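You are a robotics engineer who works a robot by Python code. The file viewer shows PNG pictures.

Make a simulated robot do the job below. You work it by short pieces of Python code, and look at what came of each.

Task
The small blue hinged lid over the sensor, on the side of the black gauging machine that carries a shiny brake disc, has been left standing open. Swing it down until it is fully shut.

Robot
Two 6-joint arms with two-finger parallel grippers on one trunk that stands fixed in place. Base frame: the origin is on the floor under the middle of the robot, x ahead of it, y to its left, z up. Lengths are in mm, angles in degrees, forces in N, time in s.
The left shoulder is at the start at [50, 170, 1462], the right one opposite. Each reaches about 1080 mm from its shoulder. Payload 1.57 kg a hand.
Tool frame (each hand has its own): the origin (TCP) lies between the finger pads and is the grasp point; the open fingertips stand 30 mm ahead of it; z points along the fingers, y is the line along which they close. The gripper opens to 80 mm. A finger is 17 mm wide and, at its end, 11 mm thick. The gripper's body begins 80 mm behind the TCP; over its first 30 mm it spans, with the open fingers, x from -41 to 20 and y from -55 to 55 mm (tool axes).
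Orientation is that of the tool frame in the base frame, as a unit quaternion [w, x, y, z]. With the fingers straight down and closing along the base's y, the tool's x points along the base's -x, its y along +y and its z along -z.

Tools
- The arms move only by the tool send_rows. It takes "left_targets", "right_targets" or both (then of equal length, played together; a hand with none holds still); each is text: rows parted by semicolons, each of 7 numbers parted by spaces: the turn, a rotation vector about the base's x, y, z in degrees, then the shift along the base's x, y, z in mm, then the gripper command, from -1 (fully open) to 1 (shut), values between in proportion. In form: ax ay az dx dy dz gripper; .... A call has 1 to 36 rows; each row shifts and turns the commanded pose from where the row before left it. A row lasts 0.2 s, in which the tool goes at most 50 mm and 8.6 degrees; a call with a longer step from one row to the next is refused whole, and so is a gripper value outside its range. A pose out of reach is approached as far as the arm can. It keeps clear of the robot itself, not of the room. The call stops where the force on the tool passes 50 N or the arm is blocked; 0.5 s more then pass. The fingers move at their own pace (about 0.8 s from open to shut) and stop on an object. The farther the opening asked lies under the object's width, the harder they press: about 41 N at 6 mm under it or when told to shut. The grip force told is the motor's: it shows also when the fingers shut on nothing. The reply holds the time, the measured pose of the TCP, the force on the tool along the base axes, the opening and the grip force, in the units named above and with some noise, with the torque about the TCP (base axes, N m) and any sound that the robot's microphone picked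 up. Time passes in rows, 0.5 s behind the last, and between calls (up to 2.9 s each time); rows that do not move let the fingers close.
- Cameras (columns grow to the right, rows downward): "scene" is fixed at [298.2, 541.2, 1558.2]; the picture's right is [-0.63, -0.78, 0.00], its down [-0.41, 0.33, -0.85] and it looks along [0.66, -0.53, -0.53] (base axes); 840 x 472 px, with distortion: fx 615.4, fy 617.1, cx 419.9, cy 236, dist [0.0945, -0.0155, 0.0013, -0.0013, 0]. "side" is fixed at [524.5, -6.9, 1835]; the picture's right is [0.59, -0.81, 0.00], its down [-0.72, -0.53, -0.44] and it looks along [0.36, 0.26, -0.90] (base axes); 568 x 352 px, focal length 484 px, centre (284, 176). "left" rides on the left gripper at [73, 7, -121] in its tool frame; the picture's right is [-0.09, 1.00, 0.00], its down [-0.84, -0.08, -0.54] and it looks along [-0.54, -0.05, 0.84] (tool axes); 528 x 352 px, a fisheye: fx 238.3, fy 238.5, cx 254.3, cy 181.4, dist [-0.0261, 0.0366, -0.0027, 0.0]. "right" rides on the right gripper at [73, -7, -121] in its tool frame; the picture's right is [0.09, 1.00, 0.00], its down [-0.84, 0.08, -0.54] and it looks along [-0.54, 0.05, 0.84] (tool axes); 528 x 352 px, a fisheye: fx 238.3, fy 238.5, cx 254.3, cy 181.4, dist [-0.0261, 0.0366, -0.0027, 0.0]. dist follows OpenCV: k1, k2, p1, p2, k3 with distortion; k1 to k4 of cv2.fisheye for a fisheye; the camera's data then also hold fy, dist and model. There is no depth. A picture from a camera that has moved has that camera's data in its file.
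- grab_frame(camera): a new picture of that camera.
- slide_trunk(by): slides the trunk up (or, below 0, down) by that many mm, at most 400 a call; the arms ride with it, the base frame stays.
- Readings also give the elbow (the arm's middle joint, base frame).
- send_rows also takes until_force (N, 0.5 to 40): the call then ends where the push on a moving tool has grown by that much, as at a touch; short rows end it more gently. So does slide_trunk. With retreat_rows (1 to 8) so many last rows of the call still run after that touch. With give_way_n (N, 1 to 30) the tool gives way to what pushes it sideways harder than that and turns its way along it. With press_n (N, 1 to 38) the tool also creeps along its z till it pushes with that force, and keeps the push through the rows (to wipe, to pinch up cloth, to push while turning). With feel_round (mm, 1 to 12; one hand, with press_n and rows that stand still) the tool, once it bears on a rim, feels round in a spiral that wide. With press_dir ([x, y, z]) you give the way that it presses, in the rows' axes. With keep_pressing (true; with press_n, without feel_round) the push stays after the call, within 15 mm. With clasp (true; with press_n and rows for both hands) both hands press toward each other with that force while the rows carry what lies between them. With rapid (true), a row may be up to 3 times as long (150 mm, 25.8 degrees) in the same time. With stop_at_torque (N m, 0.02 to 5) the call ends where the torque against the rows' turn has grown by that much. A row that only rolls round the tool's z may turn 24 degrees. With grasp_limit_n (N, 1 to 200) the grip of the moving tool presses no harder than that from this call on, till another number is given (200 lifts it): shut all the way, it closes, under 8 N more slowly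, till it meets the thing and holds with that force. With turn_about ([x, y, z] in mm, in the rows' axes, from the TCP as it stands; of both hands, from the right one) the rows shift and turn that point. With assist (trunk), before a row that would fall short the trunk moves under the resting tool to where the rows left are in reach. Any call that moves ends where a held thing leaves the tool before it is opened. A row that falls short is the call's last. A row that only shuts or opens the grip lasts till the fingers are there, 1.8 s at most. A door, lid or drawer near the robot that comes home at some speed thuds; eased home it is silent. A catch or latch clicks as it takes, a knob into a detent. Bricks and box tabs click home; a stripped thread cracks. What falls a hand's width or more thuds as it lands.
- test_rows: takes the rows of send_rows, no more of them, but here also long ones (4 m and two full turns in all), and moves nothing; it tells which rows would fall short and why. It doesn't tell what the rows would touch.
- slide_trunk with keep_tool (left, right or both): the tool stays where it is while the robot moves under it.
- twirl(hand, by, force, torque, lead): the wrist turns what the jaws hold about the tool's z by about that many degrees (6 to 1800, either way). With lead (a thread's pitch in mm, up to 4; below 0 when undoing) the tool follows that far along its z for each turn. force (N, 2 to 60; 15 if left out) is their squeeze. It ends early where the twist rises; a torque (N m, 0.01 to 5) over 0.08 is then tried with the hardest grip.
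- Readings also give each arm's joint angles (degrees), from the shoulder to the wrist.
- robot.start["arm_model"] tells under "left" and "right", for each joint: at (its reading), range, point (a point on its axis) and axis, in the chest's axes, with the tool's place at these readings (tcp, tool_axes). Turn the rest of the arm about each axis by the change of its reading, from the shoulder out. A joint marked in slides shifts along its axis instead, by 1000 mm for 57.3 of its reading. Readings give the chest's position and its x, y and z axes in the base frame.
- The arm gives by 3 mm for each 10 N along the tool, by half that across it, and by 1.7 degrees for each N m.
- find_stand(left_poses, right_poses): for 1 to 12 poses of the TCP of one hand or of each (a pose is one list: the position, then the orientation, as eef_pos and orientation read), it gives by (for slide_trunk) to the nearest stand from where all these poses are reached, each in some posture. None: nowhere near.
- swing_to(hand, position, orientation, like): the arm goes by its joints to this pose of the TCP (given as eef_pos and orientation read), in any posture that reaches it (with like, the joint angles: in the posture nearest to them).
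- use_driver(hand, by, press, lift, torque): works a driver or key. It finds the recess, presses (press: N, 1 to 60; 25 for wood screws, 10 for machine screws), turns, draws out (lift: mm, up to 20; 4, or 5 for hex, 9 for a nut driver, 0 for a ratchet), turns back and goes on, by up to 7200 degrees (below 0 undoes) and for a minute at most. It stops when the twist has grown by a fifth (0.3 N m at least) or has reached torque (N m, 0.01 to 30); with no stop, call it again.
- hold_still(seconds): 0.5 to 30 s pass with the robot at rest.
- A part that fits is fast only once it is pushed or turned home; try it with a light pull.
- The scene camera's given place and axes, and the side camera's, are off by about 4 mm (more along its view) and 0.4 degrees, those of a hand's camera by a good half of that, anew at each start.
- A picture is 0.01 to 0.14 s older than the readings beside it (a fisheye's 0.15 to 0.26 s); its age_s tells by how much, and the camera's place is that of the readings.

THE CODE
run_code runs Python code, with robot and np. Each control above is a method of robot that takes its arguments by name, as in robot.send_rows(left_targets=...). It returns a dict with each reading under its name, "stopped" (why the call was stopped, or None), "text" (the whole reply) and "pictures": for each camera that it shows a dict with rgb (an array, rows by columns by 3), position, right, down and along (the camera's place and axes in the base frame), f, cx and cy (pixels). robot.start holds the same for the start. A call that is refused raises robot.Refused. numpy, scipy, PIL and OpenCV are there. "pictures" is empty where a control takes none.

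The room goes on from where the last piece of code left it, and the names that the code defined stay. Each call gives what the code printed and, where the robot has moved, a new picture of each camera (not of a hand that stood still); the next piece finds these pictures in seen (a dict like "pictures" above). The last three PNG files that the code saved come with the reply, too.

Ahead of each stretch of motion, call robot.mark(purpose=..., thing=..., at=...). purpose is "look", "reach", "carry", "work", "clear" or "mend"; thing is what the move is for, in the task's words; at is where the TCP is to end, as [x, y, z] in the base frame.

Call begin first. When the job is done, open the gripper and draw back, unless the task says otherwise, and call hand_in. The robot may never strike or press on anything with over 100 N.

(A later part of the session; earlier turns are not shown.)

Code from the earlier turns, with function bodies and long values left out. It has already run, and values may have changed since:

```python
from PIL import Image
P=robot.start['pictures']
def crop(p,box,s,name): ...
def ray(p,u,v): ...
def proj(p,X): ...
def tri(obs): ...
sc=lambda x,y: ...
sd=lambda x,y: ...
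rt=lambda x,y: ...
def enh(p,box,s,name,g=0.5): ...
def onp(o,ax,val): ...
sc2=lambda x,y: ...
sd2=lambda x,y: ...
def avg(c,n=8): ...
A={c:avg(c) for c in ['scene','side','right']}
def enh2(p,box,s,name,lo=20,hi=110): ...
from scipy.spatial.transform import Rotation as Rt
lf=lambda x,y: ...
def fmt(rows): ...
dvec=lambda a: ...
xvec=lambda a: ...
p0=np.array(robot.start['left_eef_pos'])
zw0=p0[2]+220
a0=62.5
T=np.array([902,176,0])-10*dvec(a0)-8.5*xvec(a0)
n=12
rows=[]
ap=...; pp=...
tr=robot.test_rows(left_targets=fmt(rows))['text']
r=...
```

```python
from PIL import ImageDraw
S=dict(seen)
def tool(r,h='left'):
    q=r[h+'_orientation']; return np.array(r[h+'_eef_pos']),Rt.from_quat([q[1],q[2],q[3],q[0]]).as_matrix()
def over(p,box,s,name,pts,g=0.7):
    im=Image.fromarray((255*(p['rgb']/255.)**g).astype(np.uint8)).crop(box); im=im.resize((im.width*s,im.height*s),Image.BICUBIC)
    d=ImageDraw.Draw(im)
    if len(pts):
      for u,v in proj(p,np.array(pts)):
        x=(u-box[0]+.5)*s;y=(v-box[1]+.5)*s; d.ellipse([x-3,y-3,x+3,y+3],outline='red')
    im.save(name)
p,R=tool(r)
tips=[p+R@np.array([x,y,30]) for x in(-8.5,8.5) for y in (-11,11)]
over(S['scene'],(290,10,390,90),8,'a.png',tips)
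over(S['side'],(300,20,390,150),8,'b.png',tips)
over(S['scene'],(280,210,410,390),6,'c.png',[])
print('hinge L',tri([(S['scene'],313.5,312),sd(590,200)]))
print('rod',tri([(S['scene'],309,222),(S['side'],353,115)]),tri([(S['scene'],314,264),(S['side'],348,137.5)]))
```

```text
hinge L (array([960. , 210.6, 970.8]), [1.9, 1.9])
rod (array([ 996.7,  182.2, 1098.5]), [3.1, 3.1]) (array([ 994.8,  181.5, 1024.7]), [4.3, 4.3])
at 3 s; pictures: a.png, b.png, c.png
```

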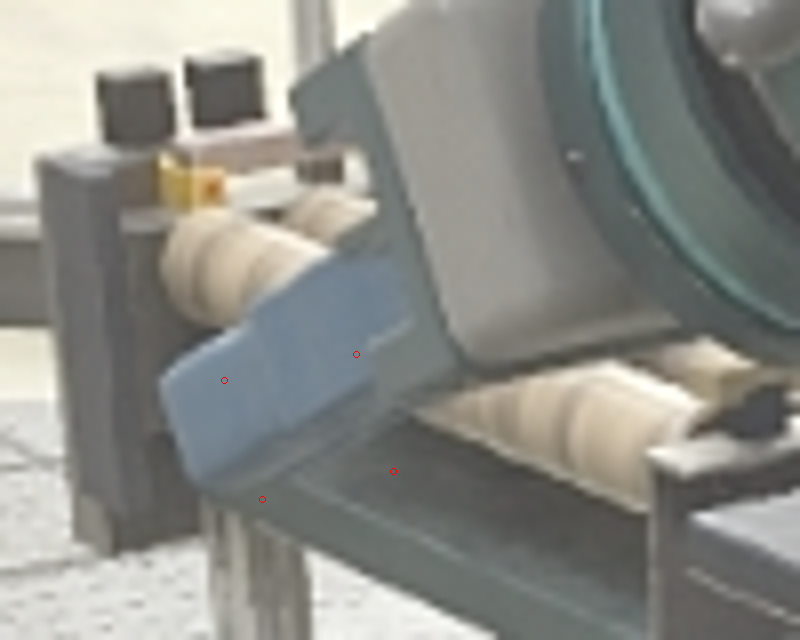

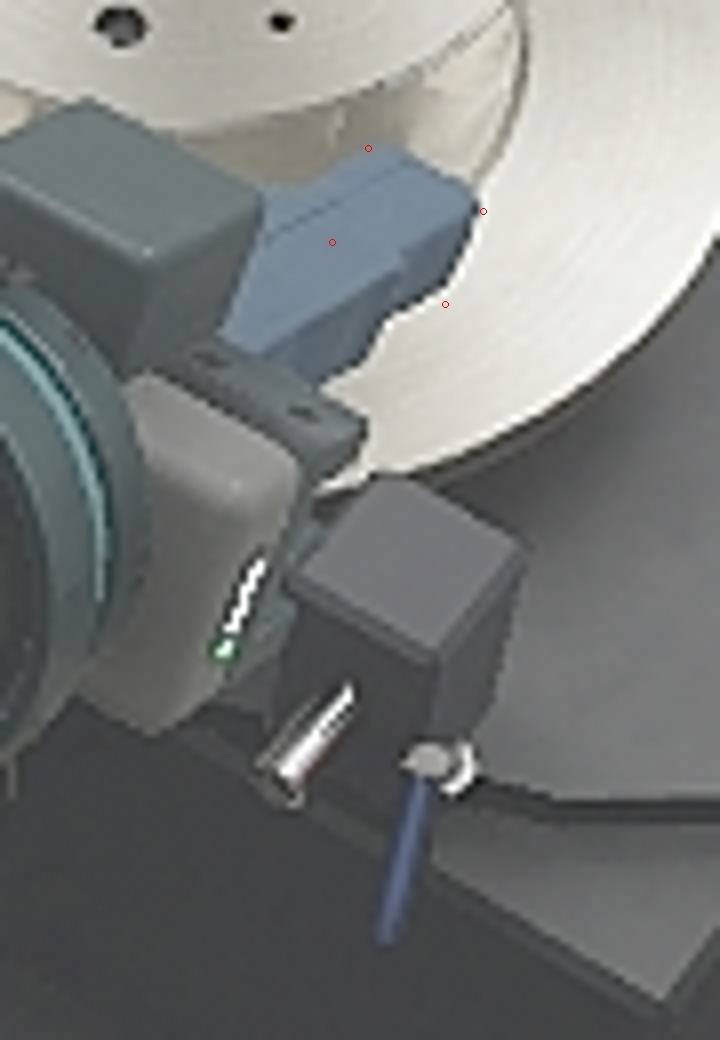

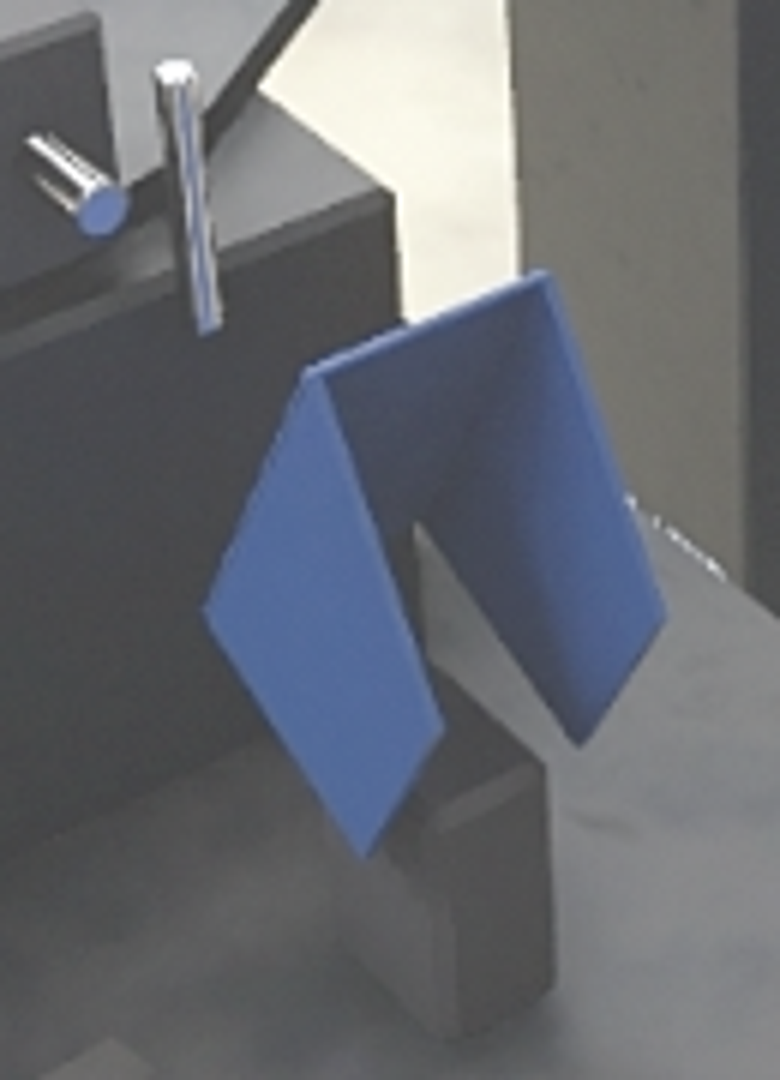

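```python
from scipy.optimize import least_squares
sc3=lambda x,y:(P['scene'],280+(x+.5)/6-.5,210+(y+.5)/6-.5)
# (vertex, side, camera, obs)
O=[(0,0,0,sc3(304,370)),(0,0,1,sd(447,168)),(0,0,2,rt(778,672)),(0,1,0,sc3(546,268)),(0,1,1,sd(752,358)),(0,1,2,rt(490,668)),
(1,0,0,sc3(440,728)),(1,0,1,sd(303,522)),(1,0,2,rt(692,255)),(1,1,0,sc3(668,617)),(1,1,1,sd(582,708)),(1,1,2,rt(432,218)),
(2,0,0,sc3(363,860)),(2,0,1,sd(403,528)),(2,0,2,rt(497,255)),(2,1,0,sc3(583,748)),(2,1,1,sd(665,695)),(2,1,2,rt(255,215)),
(3,0,0,sc3(202,610)),(3,0,1,sd(590,200)),(3,1,1,sd(868,375))]
cams=[P['scene'],P['side'],P['right']]
tp=[(0,p+R@np.array([0,10,30]),(290+182/8-.5,10+435/8-.5)),(1,p+R@np.array([-8.5,0,30]),(300+428/8-.5,20+168/8-.5))]
def res(x):
    V=x[:8].reshape(4,2);Y=x[8:10];off=x[10:].reshape(3,2);e=[]
    for k,s,c,o in O: e+=list(proj(cams[c],[V[k,0],Y[s],V[k,1]])[0]+off[c]-np.array(o[1:]))
    for c,X,uv in tp: e+=list(0.4*(proj(cams[c],X)[0]+off[c]-np.array(uv)))
    e+=list((off*np.array([[.1],[.13],[.45]])).ravel())
    return np.array(e)
f=least_squares(res,np.r_[897,1077,851,1004,890,936,962,966,209,143,np.zeros(6)])
V=f.x[:8].reshape(4,2);Y=f.x[8:10];off=f.x[10:].reshape(3,2)
print(V.round(1),Y.round(1),off.round(1),np.abs(f.fun).max())
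u=V[0]-V[3];print(np.linalg.norm(u),np.degrees(np.arctan2(u[1],-u[0])));u2=V[1]-V[2];print(np.degrees(np.arctan2(u2[1],-u2[0])))
print('finger underside', p+R@np.array([8.5,0,10]))
```

```text
[[ 890.6 1081.7]
 [ 845.4 1008.1]
 [ 883.3  942.1]
 [ 951.2  976.5]] [204.  138.9] [[-7.8  0.2]
 [ 0.2 -1.9]
 [ 0.1  0.5]] 0.980133142008583
121.42463817854335 60.075759412292726
60.08902302976084
finger underside [ 899.74881586  175.77824044 1348.14439437]
at 3 s; pictures: none, as the robot has not moved
```

```python
robot.mark(purpose='reach',thing='small blue hinged lid',at=[895,176,1104])
r=robot.slide_trunk(by=-256); print(r['text'])
```

```text
t: 6.5
left_eef_pos: [896.4, 175.8, 1102.4]
left_orientation: [0.52, 0.0, 0.854, 0.0]
left_ft_force: [-0.3, 0.6, -0.4]
left_moment: [-0.01, 0.01, -0.03]
left_opening: 0.1
left_grip_force: 32.0
left_joint angles: [0.5, 0.0, 6.8, 7.4, 1.1, -27.2, -1.2]
left_elbow: [602.5, 177.6, 1203.3]
right_eef_pos: [733.4, -92.3, 983.2]
right_orientation: [0.0, 0.0, 1.0, 0.0]
right_ft_force: [-0.6, 0.2, -0.3]
right_moment: [0.02, -0.02, 0.01]
right_opening: 79.8
right_grip_force: 0.1
right_joint angles: [-6.4, 0.0, 7.4, 9.1, 0.0, -90.0, 6.4]
right_elbow: [635.8, -105.6, 1206.1]
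trunk travel left (down, up): [-711.0, 259.0]
chest position: [2.0, 0.6, 1204.9]
chest axes: [[1.0, 0.0, -0.0015], [0.0, 1.0, -0.0001], [0.0015, 0.0001, 1.0]]
at 6 s; pictures: scene, right, left, side
```

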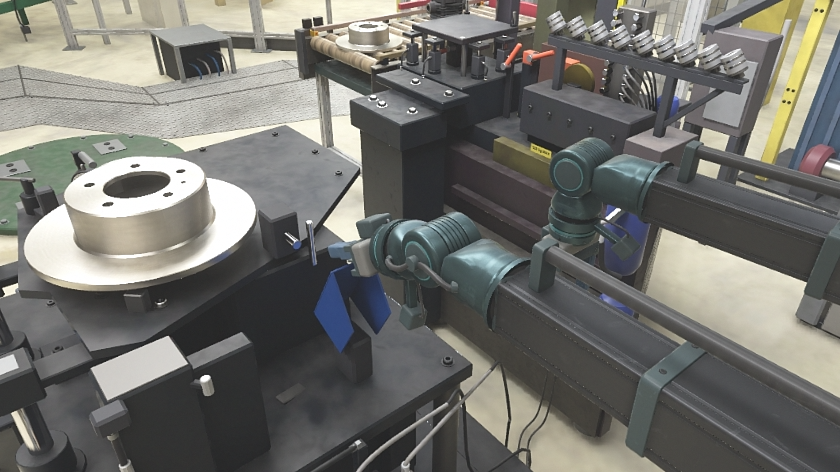

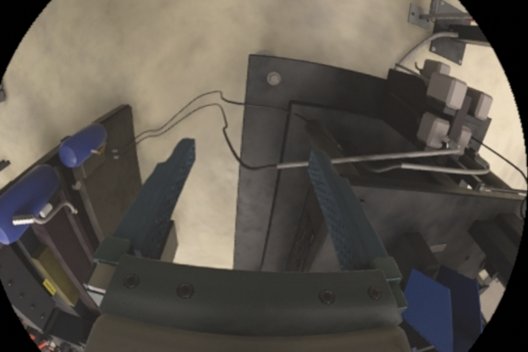

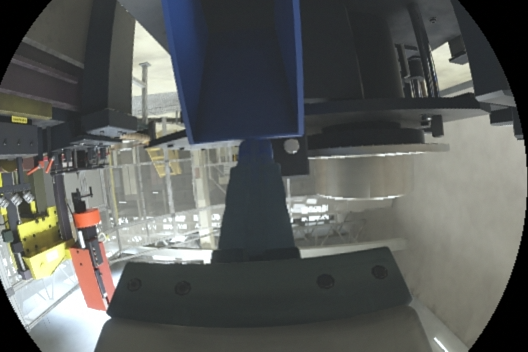

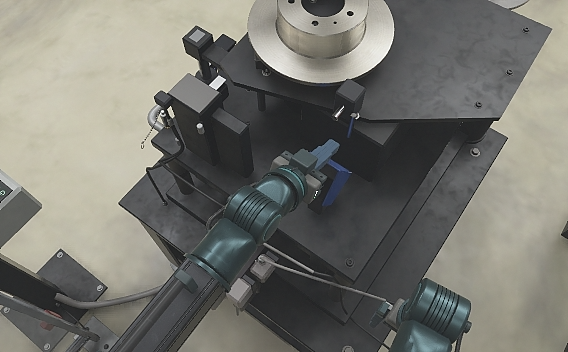

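```python
S=dict(seen)
pts=[[V[k,0],y,V[k,1]] for k in range(4) for y in Y]
over(S['left'],(140,0,340,200),5,'a.png',pts,0.55)
print(proj(S['left'],pts).round(1))
```

```text
[[297.8 136. ]
 [187.2 146. ]
 [291.  -22.6]
 [156.1  -3.3]
 [273.1 -50.2]
 [183.2 -38.2]
 [275.2  30.2]
 [204.2  38. ]]
at 6 s; pictures: a.png
```

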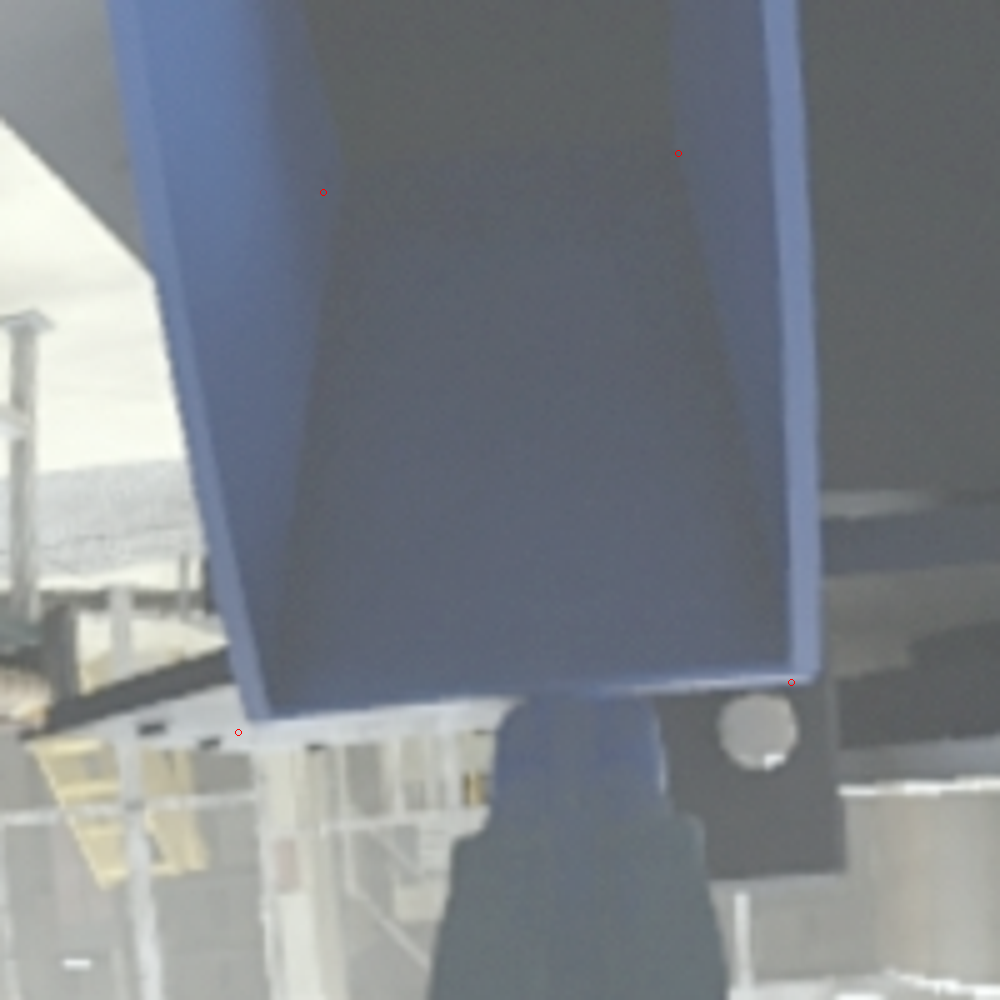

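```python
from scipy.optimize import brentq
H=np.array([952,174,975.]);L=122;ov=24
p,R=tool(r); ac=np.degrees(np.arctan2(R[0,2],-R[2,2])); zw=p[2]+220*np.cos(np.radians(ac)); print(ac,zw)
def pose(th):
    u=np.array([-np.cos(np.radians(th)),0,np.sin(np.radians(th))])
    for rad,tz in[(L,30-ov),(L-ov,30)]:
        C=H+rad*u
        a=brentq(lambda a:zw+((220+tz)*dvec(a)+8.5*xvec(a))[2]-C[2],3,85)
        if a+th>=90: break
    return C-tz*dvec(a)-8.5*xvec(a),a
ths=list(np.arange(62,5,-3.))+[5.5,3.5,2,1,0,-1,-2,-3,-4,-5,-6,-7]
rows=[];pp=p.copy();ap=ac
for th in ths:
    q,a=pose(th); rows.append([0,-(a-ap),0,*(q-pp),1]);pp=q;ap=a
print(np.round(rows,1)[:,[1,3,4,5]].tolist())
tr=robot.test_rows(left_targets=fmt(rows))['text']; print(tr,pose(0))
if 'every row' in tr:
    robot.mark(purpose='work',thing='small blue hinged lid',at=[float(v) for v in pose(0)[0]])
    r=robot.send_rows(left_targets=fmt(rows),until_force=10); print(r['text'])
```

```text
62.6744114481383 1203.3902012171457
Traceback (most recent call last):
  File "code11", line 15, in <module>
    q,a=pose(th); rows.append([0,-(a-ap),0,*(q-pp),1]);pp=q;ap=a
        ~~~~^^^^
  File "code11", line 9, in pose
    a=brentq(lambda a:zw+((220+tz)*dvec(a)+8.5*xvec(a))[2]-C[2],3,85)
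ValueError: f(a) and f(b) must have different signs
at 6 s; pictures: none, as the robot has not moved
```

```python
def pose(th):
    u=np.array([-np.cos(np.radians(th)),0,np.sin(np.radians(th))])
    for rad,tz in ([(L,30-ov)] if th>30 else [])+[(L-ov,30)]:
        C=H+rad*u
        a=brentq(lambda a:zw+((220+tz)*dvec(a)+8.5*xvec(a))[2]-C[2],3,85)
        if a+th>=90: break
    return C-tz*dvec(a)-8.5*xvec(a),a
rows=[];pp=p.copy();ap=ac
for th in ths:
    q,a=pose(th); rows.append([0,-(a-ap),0,*(q-pp),1]);pp=q;ap=a
print(np.round(rows,1)[:,[1,3,4,5]].tolist())
tr=robot.test_rows(left_targets=fmt(rows))['text']; print(tr,pose(0))
if 'every row' in tr:
    robot.mark(purpose='work',thing='small blue hinged lid',at=[float(v) for v in pose(0)[0]])
    r=robot.send_rows(left_targets=fmt(rows),until_force=10); print(r['text'])
```

```text
[[2.8, -2.6, -1.8, -9.3], [0.9, -5.4, 0.0, -3.1], [1.0, -5.2, 0.0, -3.4], [1.1, -5.0, 0.0, -3.7], [1.2, -4.8, 0.0, -4.0], [1.3, -4.5, 0.0, -4.2], [1.5, -4.3, 0.0, -4.5], [1.6, -4.0, 0.0, -4.7], [1.4, -3.2, 0.0, -4.2], [1.3, -2.5, 0.0, -3.7], [1.4, -2.2, 0.0, -3.9], [1.4, -1.9, 0.0, -4.0], [1.5, -1.6, 0.0, -4.1], [1.6, -1.3, 0.0, -4.3], [1.7, -1.0, 0.0, -4.4], [1.8, -0.7, 0.0, -4.5], [1.9, -0.4, 0.0, -4.5], [2.0, -0.1, 0.0, -4.6], [2.2, 0.3, 0.0, -4.7], [2.0, 0.5, 0.0, -4.0], [1.7, 0.6, 0.0, -3.2], [1.3, 0.6, 0.0, -2.4], [0.9, 0.4, 0.0, -1.6], [0.9, 0.5, 0.0, -1.6], [1.0, 0.5, 0.0, -1.6], [1.0, 0.6, 0.0, -1.6], [1.1, 0.6, 0.0, -1.6], [1.1, 0.7, 0.0, -1.6], [1.2, 0.8, 0.0, -1.6], [1.3, 0.8, 0.0, -1.7], [1.3, 0.9, 0.0, -1.7]]
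every row is in reach (array([ 848.47824452,  174.        , 1005.68811197]), 26.019361442456475)
t: 12.4
left_eef_pos: [846.9, 174.7, 1009.4]
left_orientation: [0.241, -0.001, 0.971, 0.001]
left_ft_force: [2.8, 1.3, 12.6]
left_moment: [0.03, -0.11, -0.01]
left_opening: 0.1
left_grip_force: 32.0
left_joint angles: [0.3, 0.0, 8.1, 8.7, 0.1, -62.1, -0.4]
left_elbow: [644.2, 173.6, 1202.6]
right_eef_pos: [735.0, -92.2, 984.5]
right_orientation: [0.0, 0.0, 1.0, 0.0]
right_ft_force: [0.2, 0.5, -1.3]
right_moment: [0.0, -0.01, 0.01]
right_opening: 79.8
right_grip_force: 0.0
right_joint angles: [-6.4, 0.0, 7.4, 9.1, 0.0, -90.1, 6.4]
right_elbow: [636.0, -103.8, 1203.9]
left joints allow a turn about the tool's z of: [170.0, -170.0]
trunk travel left (down, up): [-711.0, 259.0]
chest position: [0.4, -0.1, 1205.2]
chest axes: [[1.0, 0.0, -0.0007], [0.0, 1.0, 0.0], [0.0007, 0.0, 1.0]]
heard: thud
stopped in row 24 (left hand): the force on the tool changed by as much as was asked; the commanded pose now lies on the row's line, as far along as the tool got
at 12 s; pictures: scene, left, side
```

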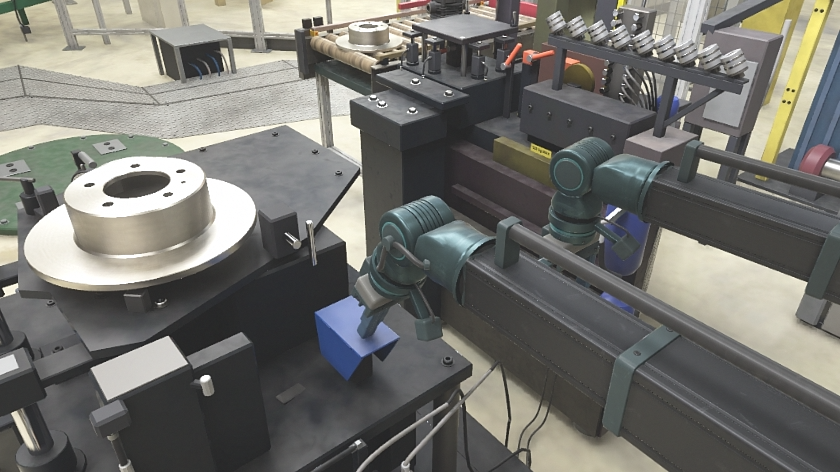

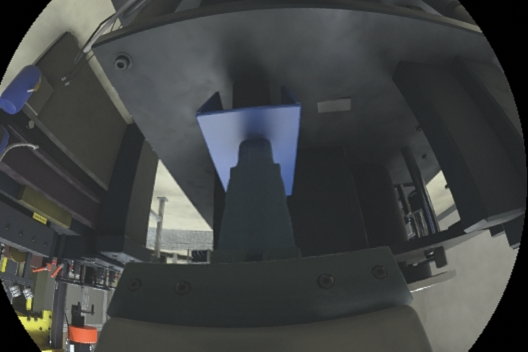

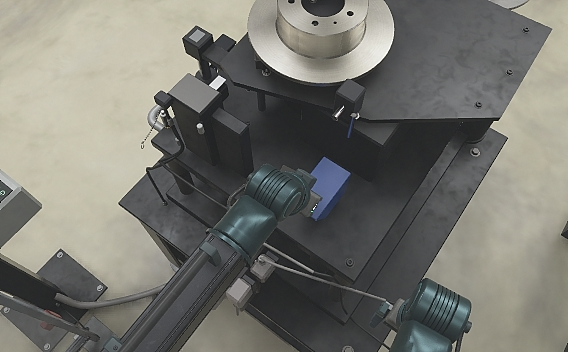

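```python
S=dict(seen)
def lidpts(th):
    Rm=Rt.from_rotvec([0,np.radians(th-60.08),0]).as_matrix(); h=np.array([V[3,0],0,V[3,1]])
    return [Rm@(np.array([V[k,0],y,V[k,1]])-h)+h for k in range(4) for y in Y]
def fix(p,c):
    p=dict(p);p['cx']+=off[c,0];p['cy']+=off[c,1];return p
print(np.round(lidpts(0),1))
over(fix(S['scene'],0),(300,280,420,400),8,'a.png',lidpts(0))
over(fix(S['side'],1),(280,140,370,230),8,'b.png',lidpts(0))
over(S['left'],(170,40,330,220),5,'c.png',lidpts(0),0.55)
p,R=tool(r);print(p+R@np.array([8.5,0,30]))
```

```text
[[829.8 204.  976.5]
 [829.8 138.9 976.5]
 [871.  204.  900.5]
 [871.  138.9 900.5]
 [947.2 204.  900.5]
 [947.2 138.9 900.5]
 [951.2 204.  976.5]
 [951.2 138.9 976.5]]
[853.41412095 174.76025433 978.90717137]
at 12 s; pictures: a.png, b.png, c.png
```

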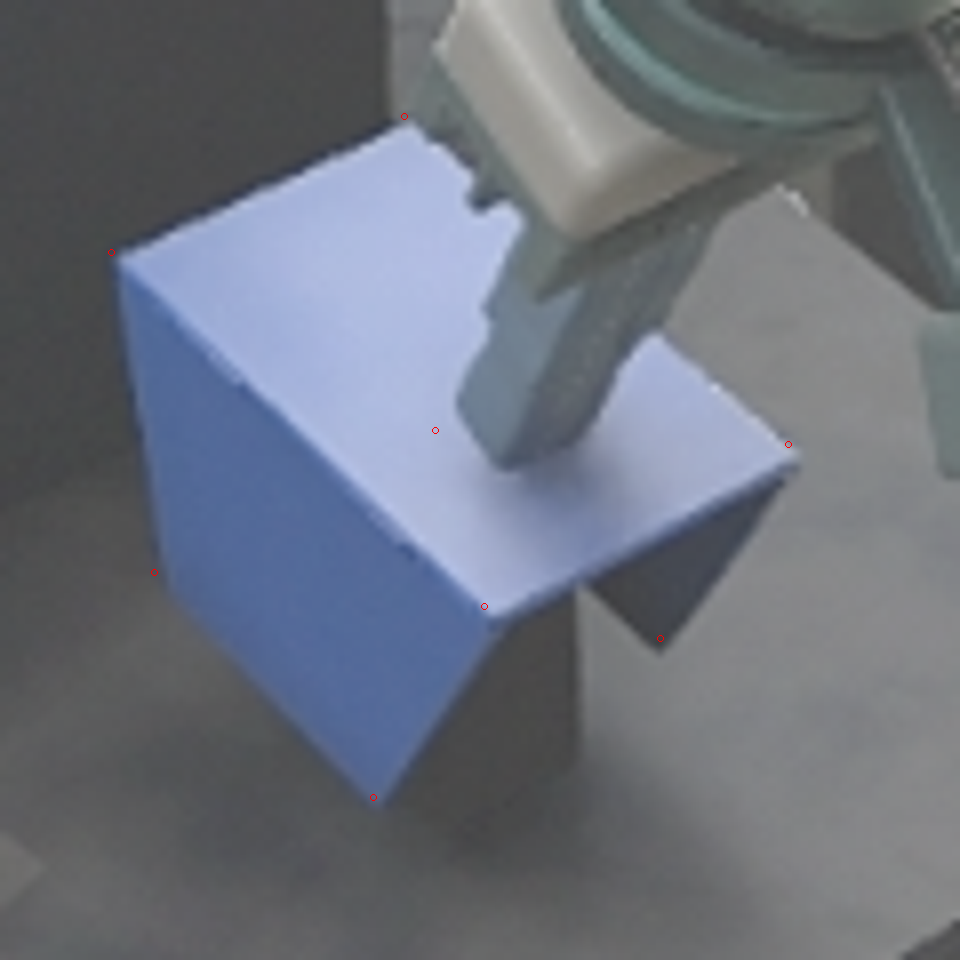

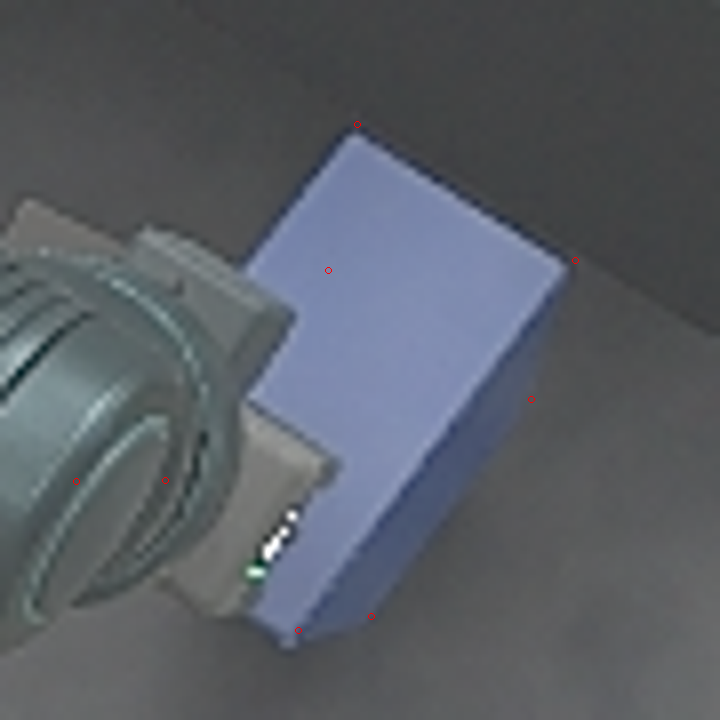

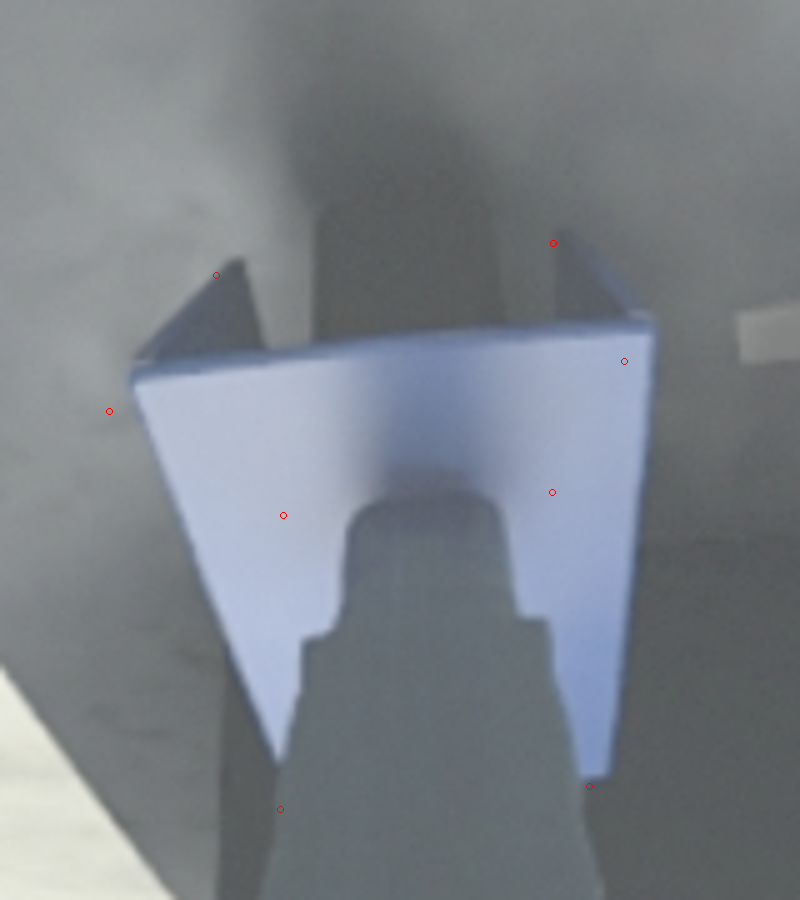

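```python
p,R=tool(r); ac=np.degrees(np.arctan2(R[0,2],-R[2,2])); zw=p[2]+220*np.cos(np.radians(ac))
n=9;rows=[];pp=p.copy();ap=ac
for i in range(1,n+1):
    t=i/n;s=t*t*(3-2*t);a=ac+(64-ac)*s
    q=np.array([p[0]-100*s*s,p[1],zw-220*np.cos(np.radians(a))])
    rows.append([0,-(a-ap),0,*(q-pp),1 if i<4 else -1]);pp=q;ap=a
tr=robot.test_rows(left_targets=fmt(rows))['text']; print(tr,pp)
if 'every row' in tr:
    robot.mark(purpose='clear',thing='small blue hinged lid',at=[float(v) for v in pp])
    r=robot.send_rows(left_targets=fmt(rows)); print(r['text'])
    over(fix(robot.grab_frame(camera='scene')['pictures']['scene'],0),(300,280,420,400),8,'a.png',lidpts(0))
    over(fix(robot.grab_frame(camera='side')['pictures']['side'],1),(280,140,370,230),8,'b.png',lidpts(0))
```

```text
every row is in reach [ 746.9      174.7     1107.42643]
t: 14.9
left_eef_pos: [776.1, 173.8, 1084.6]
left_orientation: [0.48, -0.001, 0.877, 0.001]
left_ft_force: [0.2, -0.2, -0.5]
left_moment: [-0.03, -0.01, -0.05]
left_opening: 79.6
left_grip_force: 0.1
left_joint angles: [0.3, 0.0, 3.7, 4.3, 0.5, -32.6, -0.5]
left_elbow: [491.1, 172.3, 1204.4]
left hand out of reach, approached as far as the arm can: row 7 (row 7: the arm can't take that pose from this posture; short by 11.0 mm and 1.0 degrees)
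right_eef_pos: [735.0, -92.6, 984.1]
right_orientation: [0.0, 0.0, 1.0, 0.0]
right_ft_force: [-0.1, 0.5, 0.1]
right_moment: [0.02, -0.01, -0.02]
right_opening: 79.8
right_grip_force: 0.1
right_joint angles: [-6.4, 0.0, 7.4, 9.1, 0.0, -90.0, 6.4]
right_elbow: [632.4, -105.6, 1203.1]
left joints allow a turn about the tool's z of: [170.0, -170.0]
trunk travel left (down, up): [-711.0, 259.0]
chest position: [1.1, -0.5, 1204.8]
chest axes: [[1.0, 0.0, -0.0014], [0.0, 1.0, -0.0001], [0.0014, 0.0001, 1.0]]
at 15 s; pictures: scene, left, side, a.png, b.png
```

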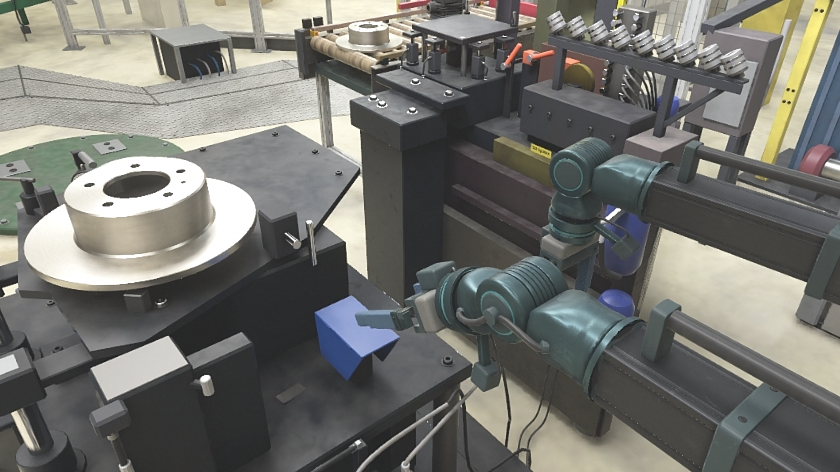

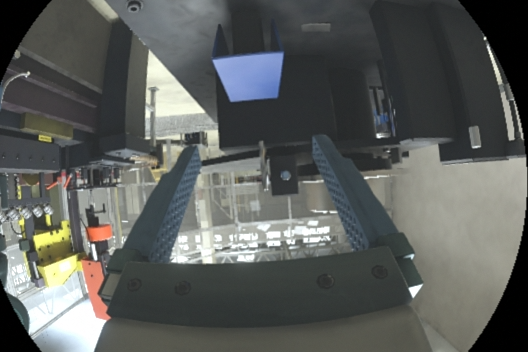

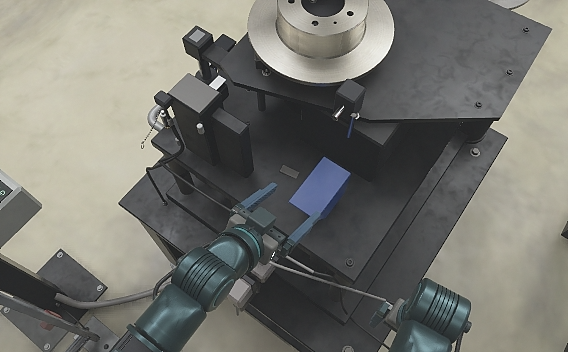

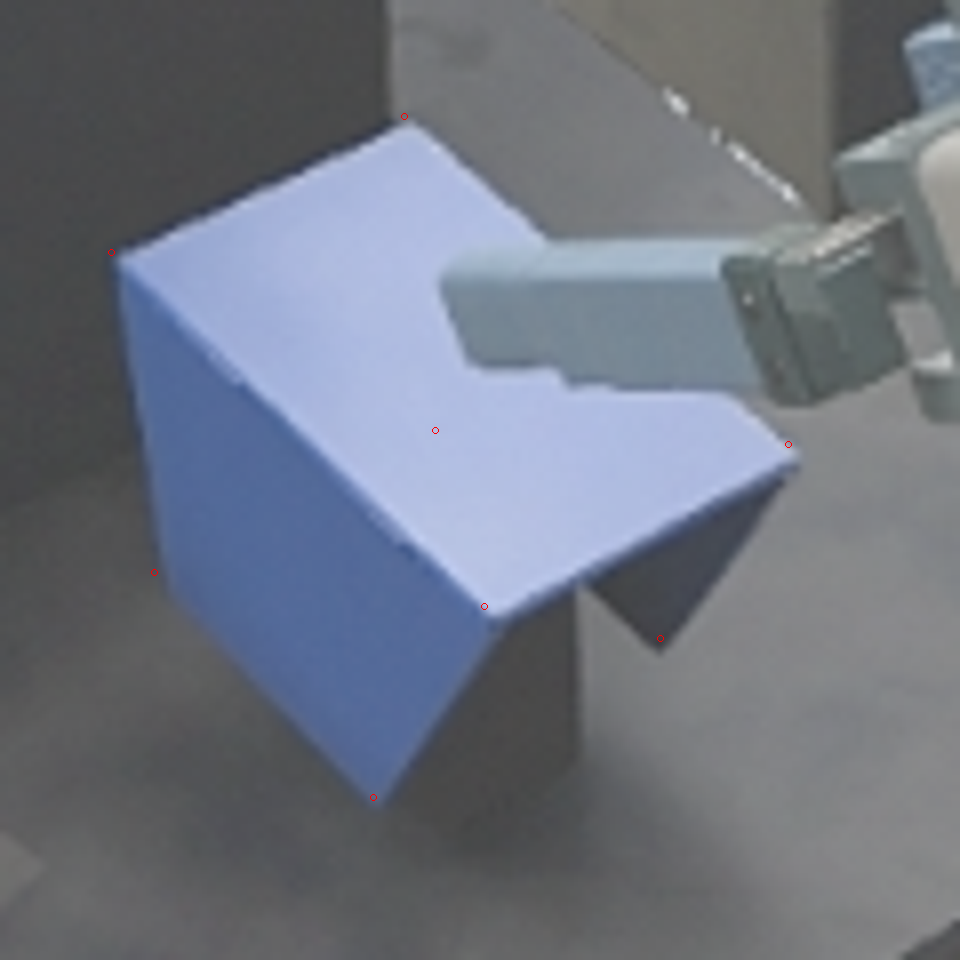

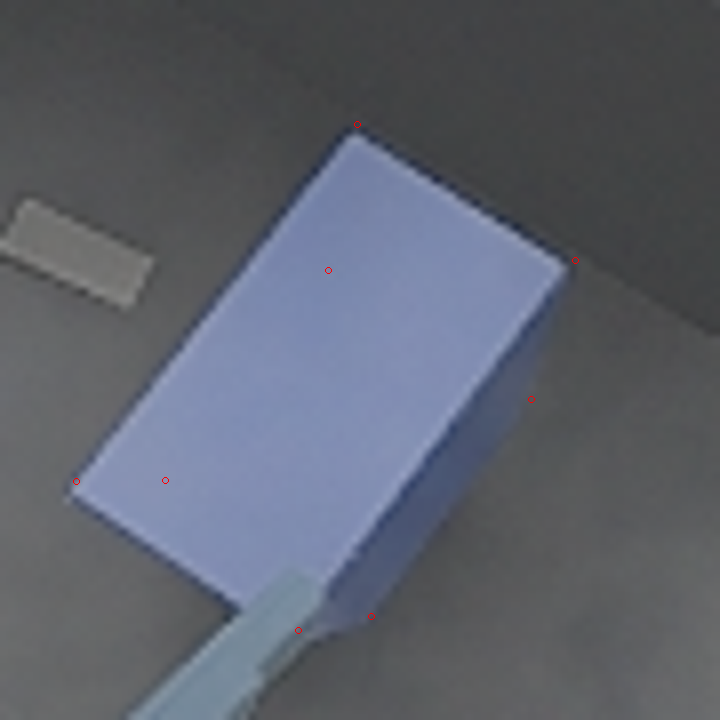

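Request:
hand_in()

```text
Handed in.
```

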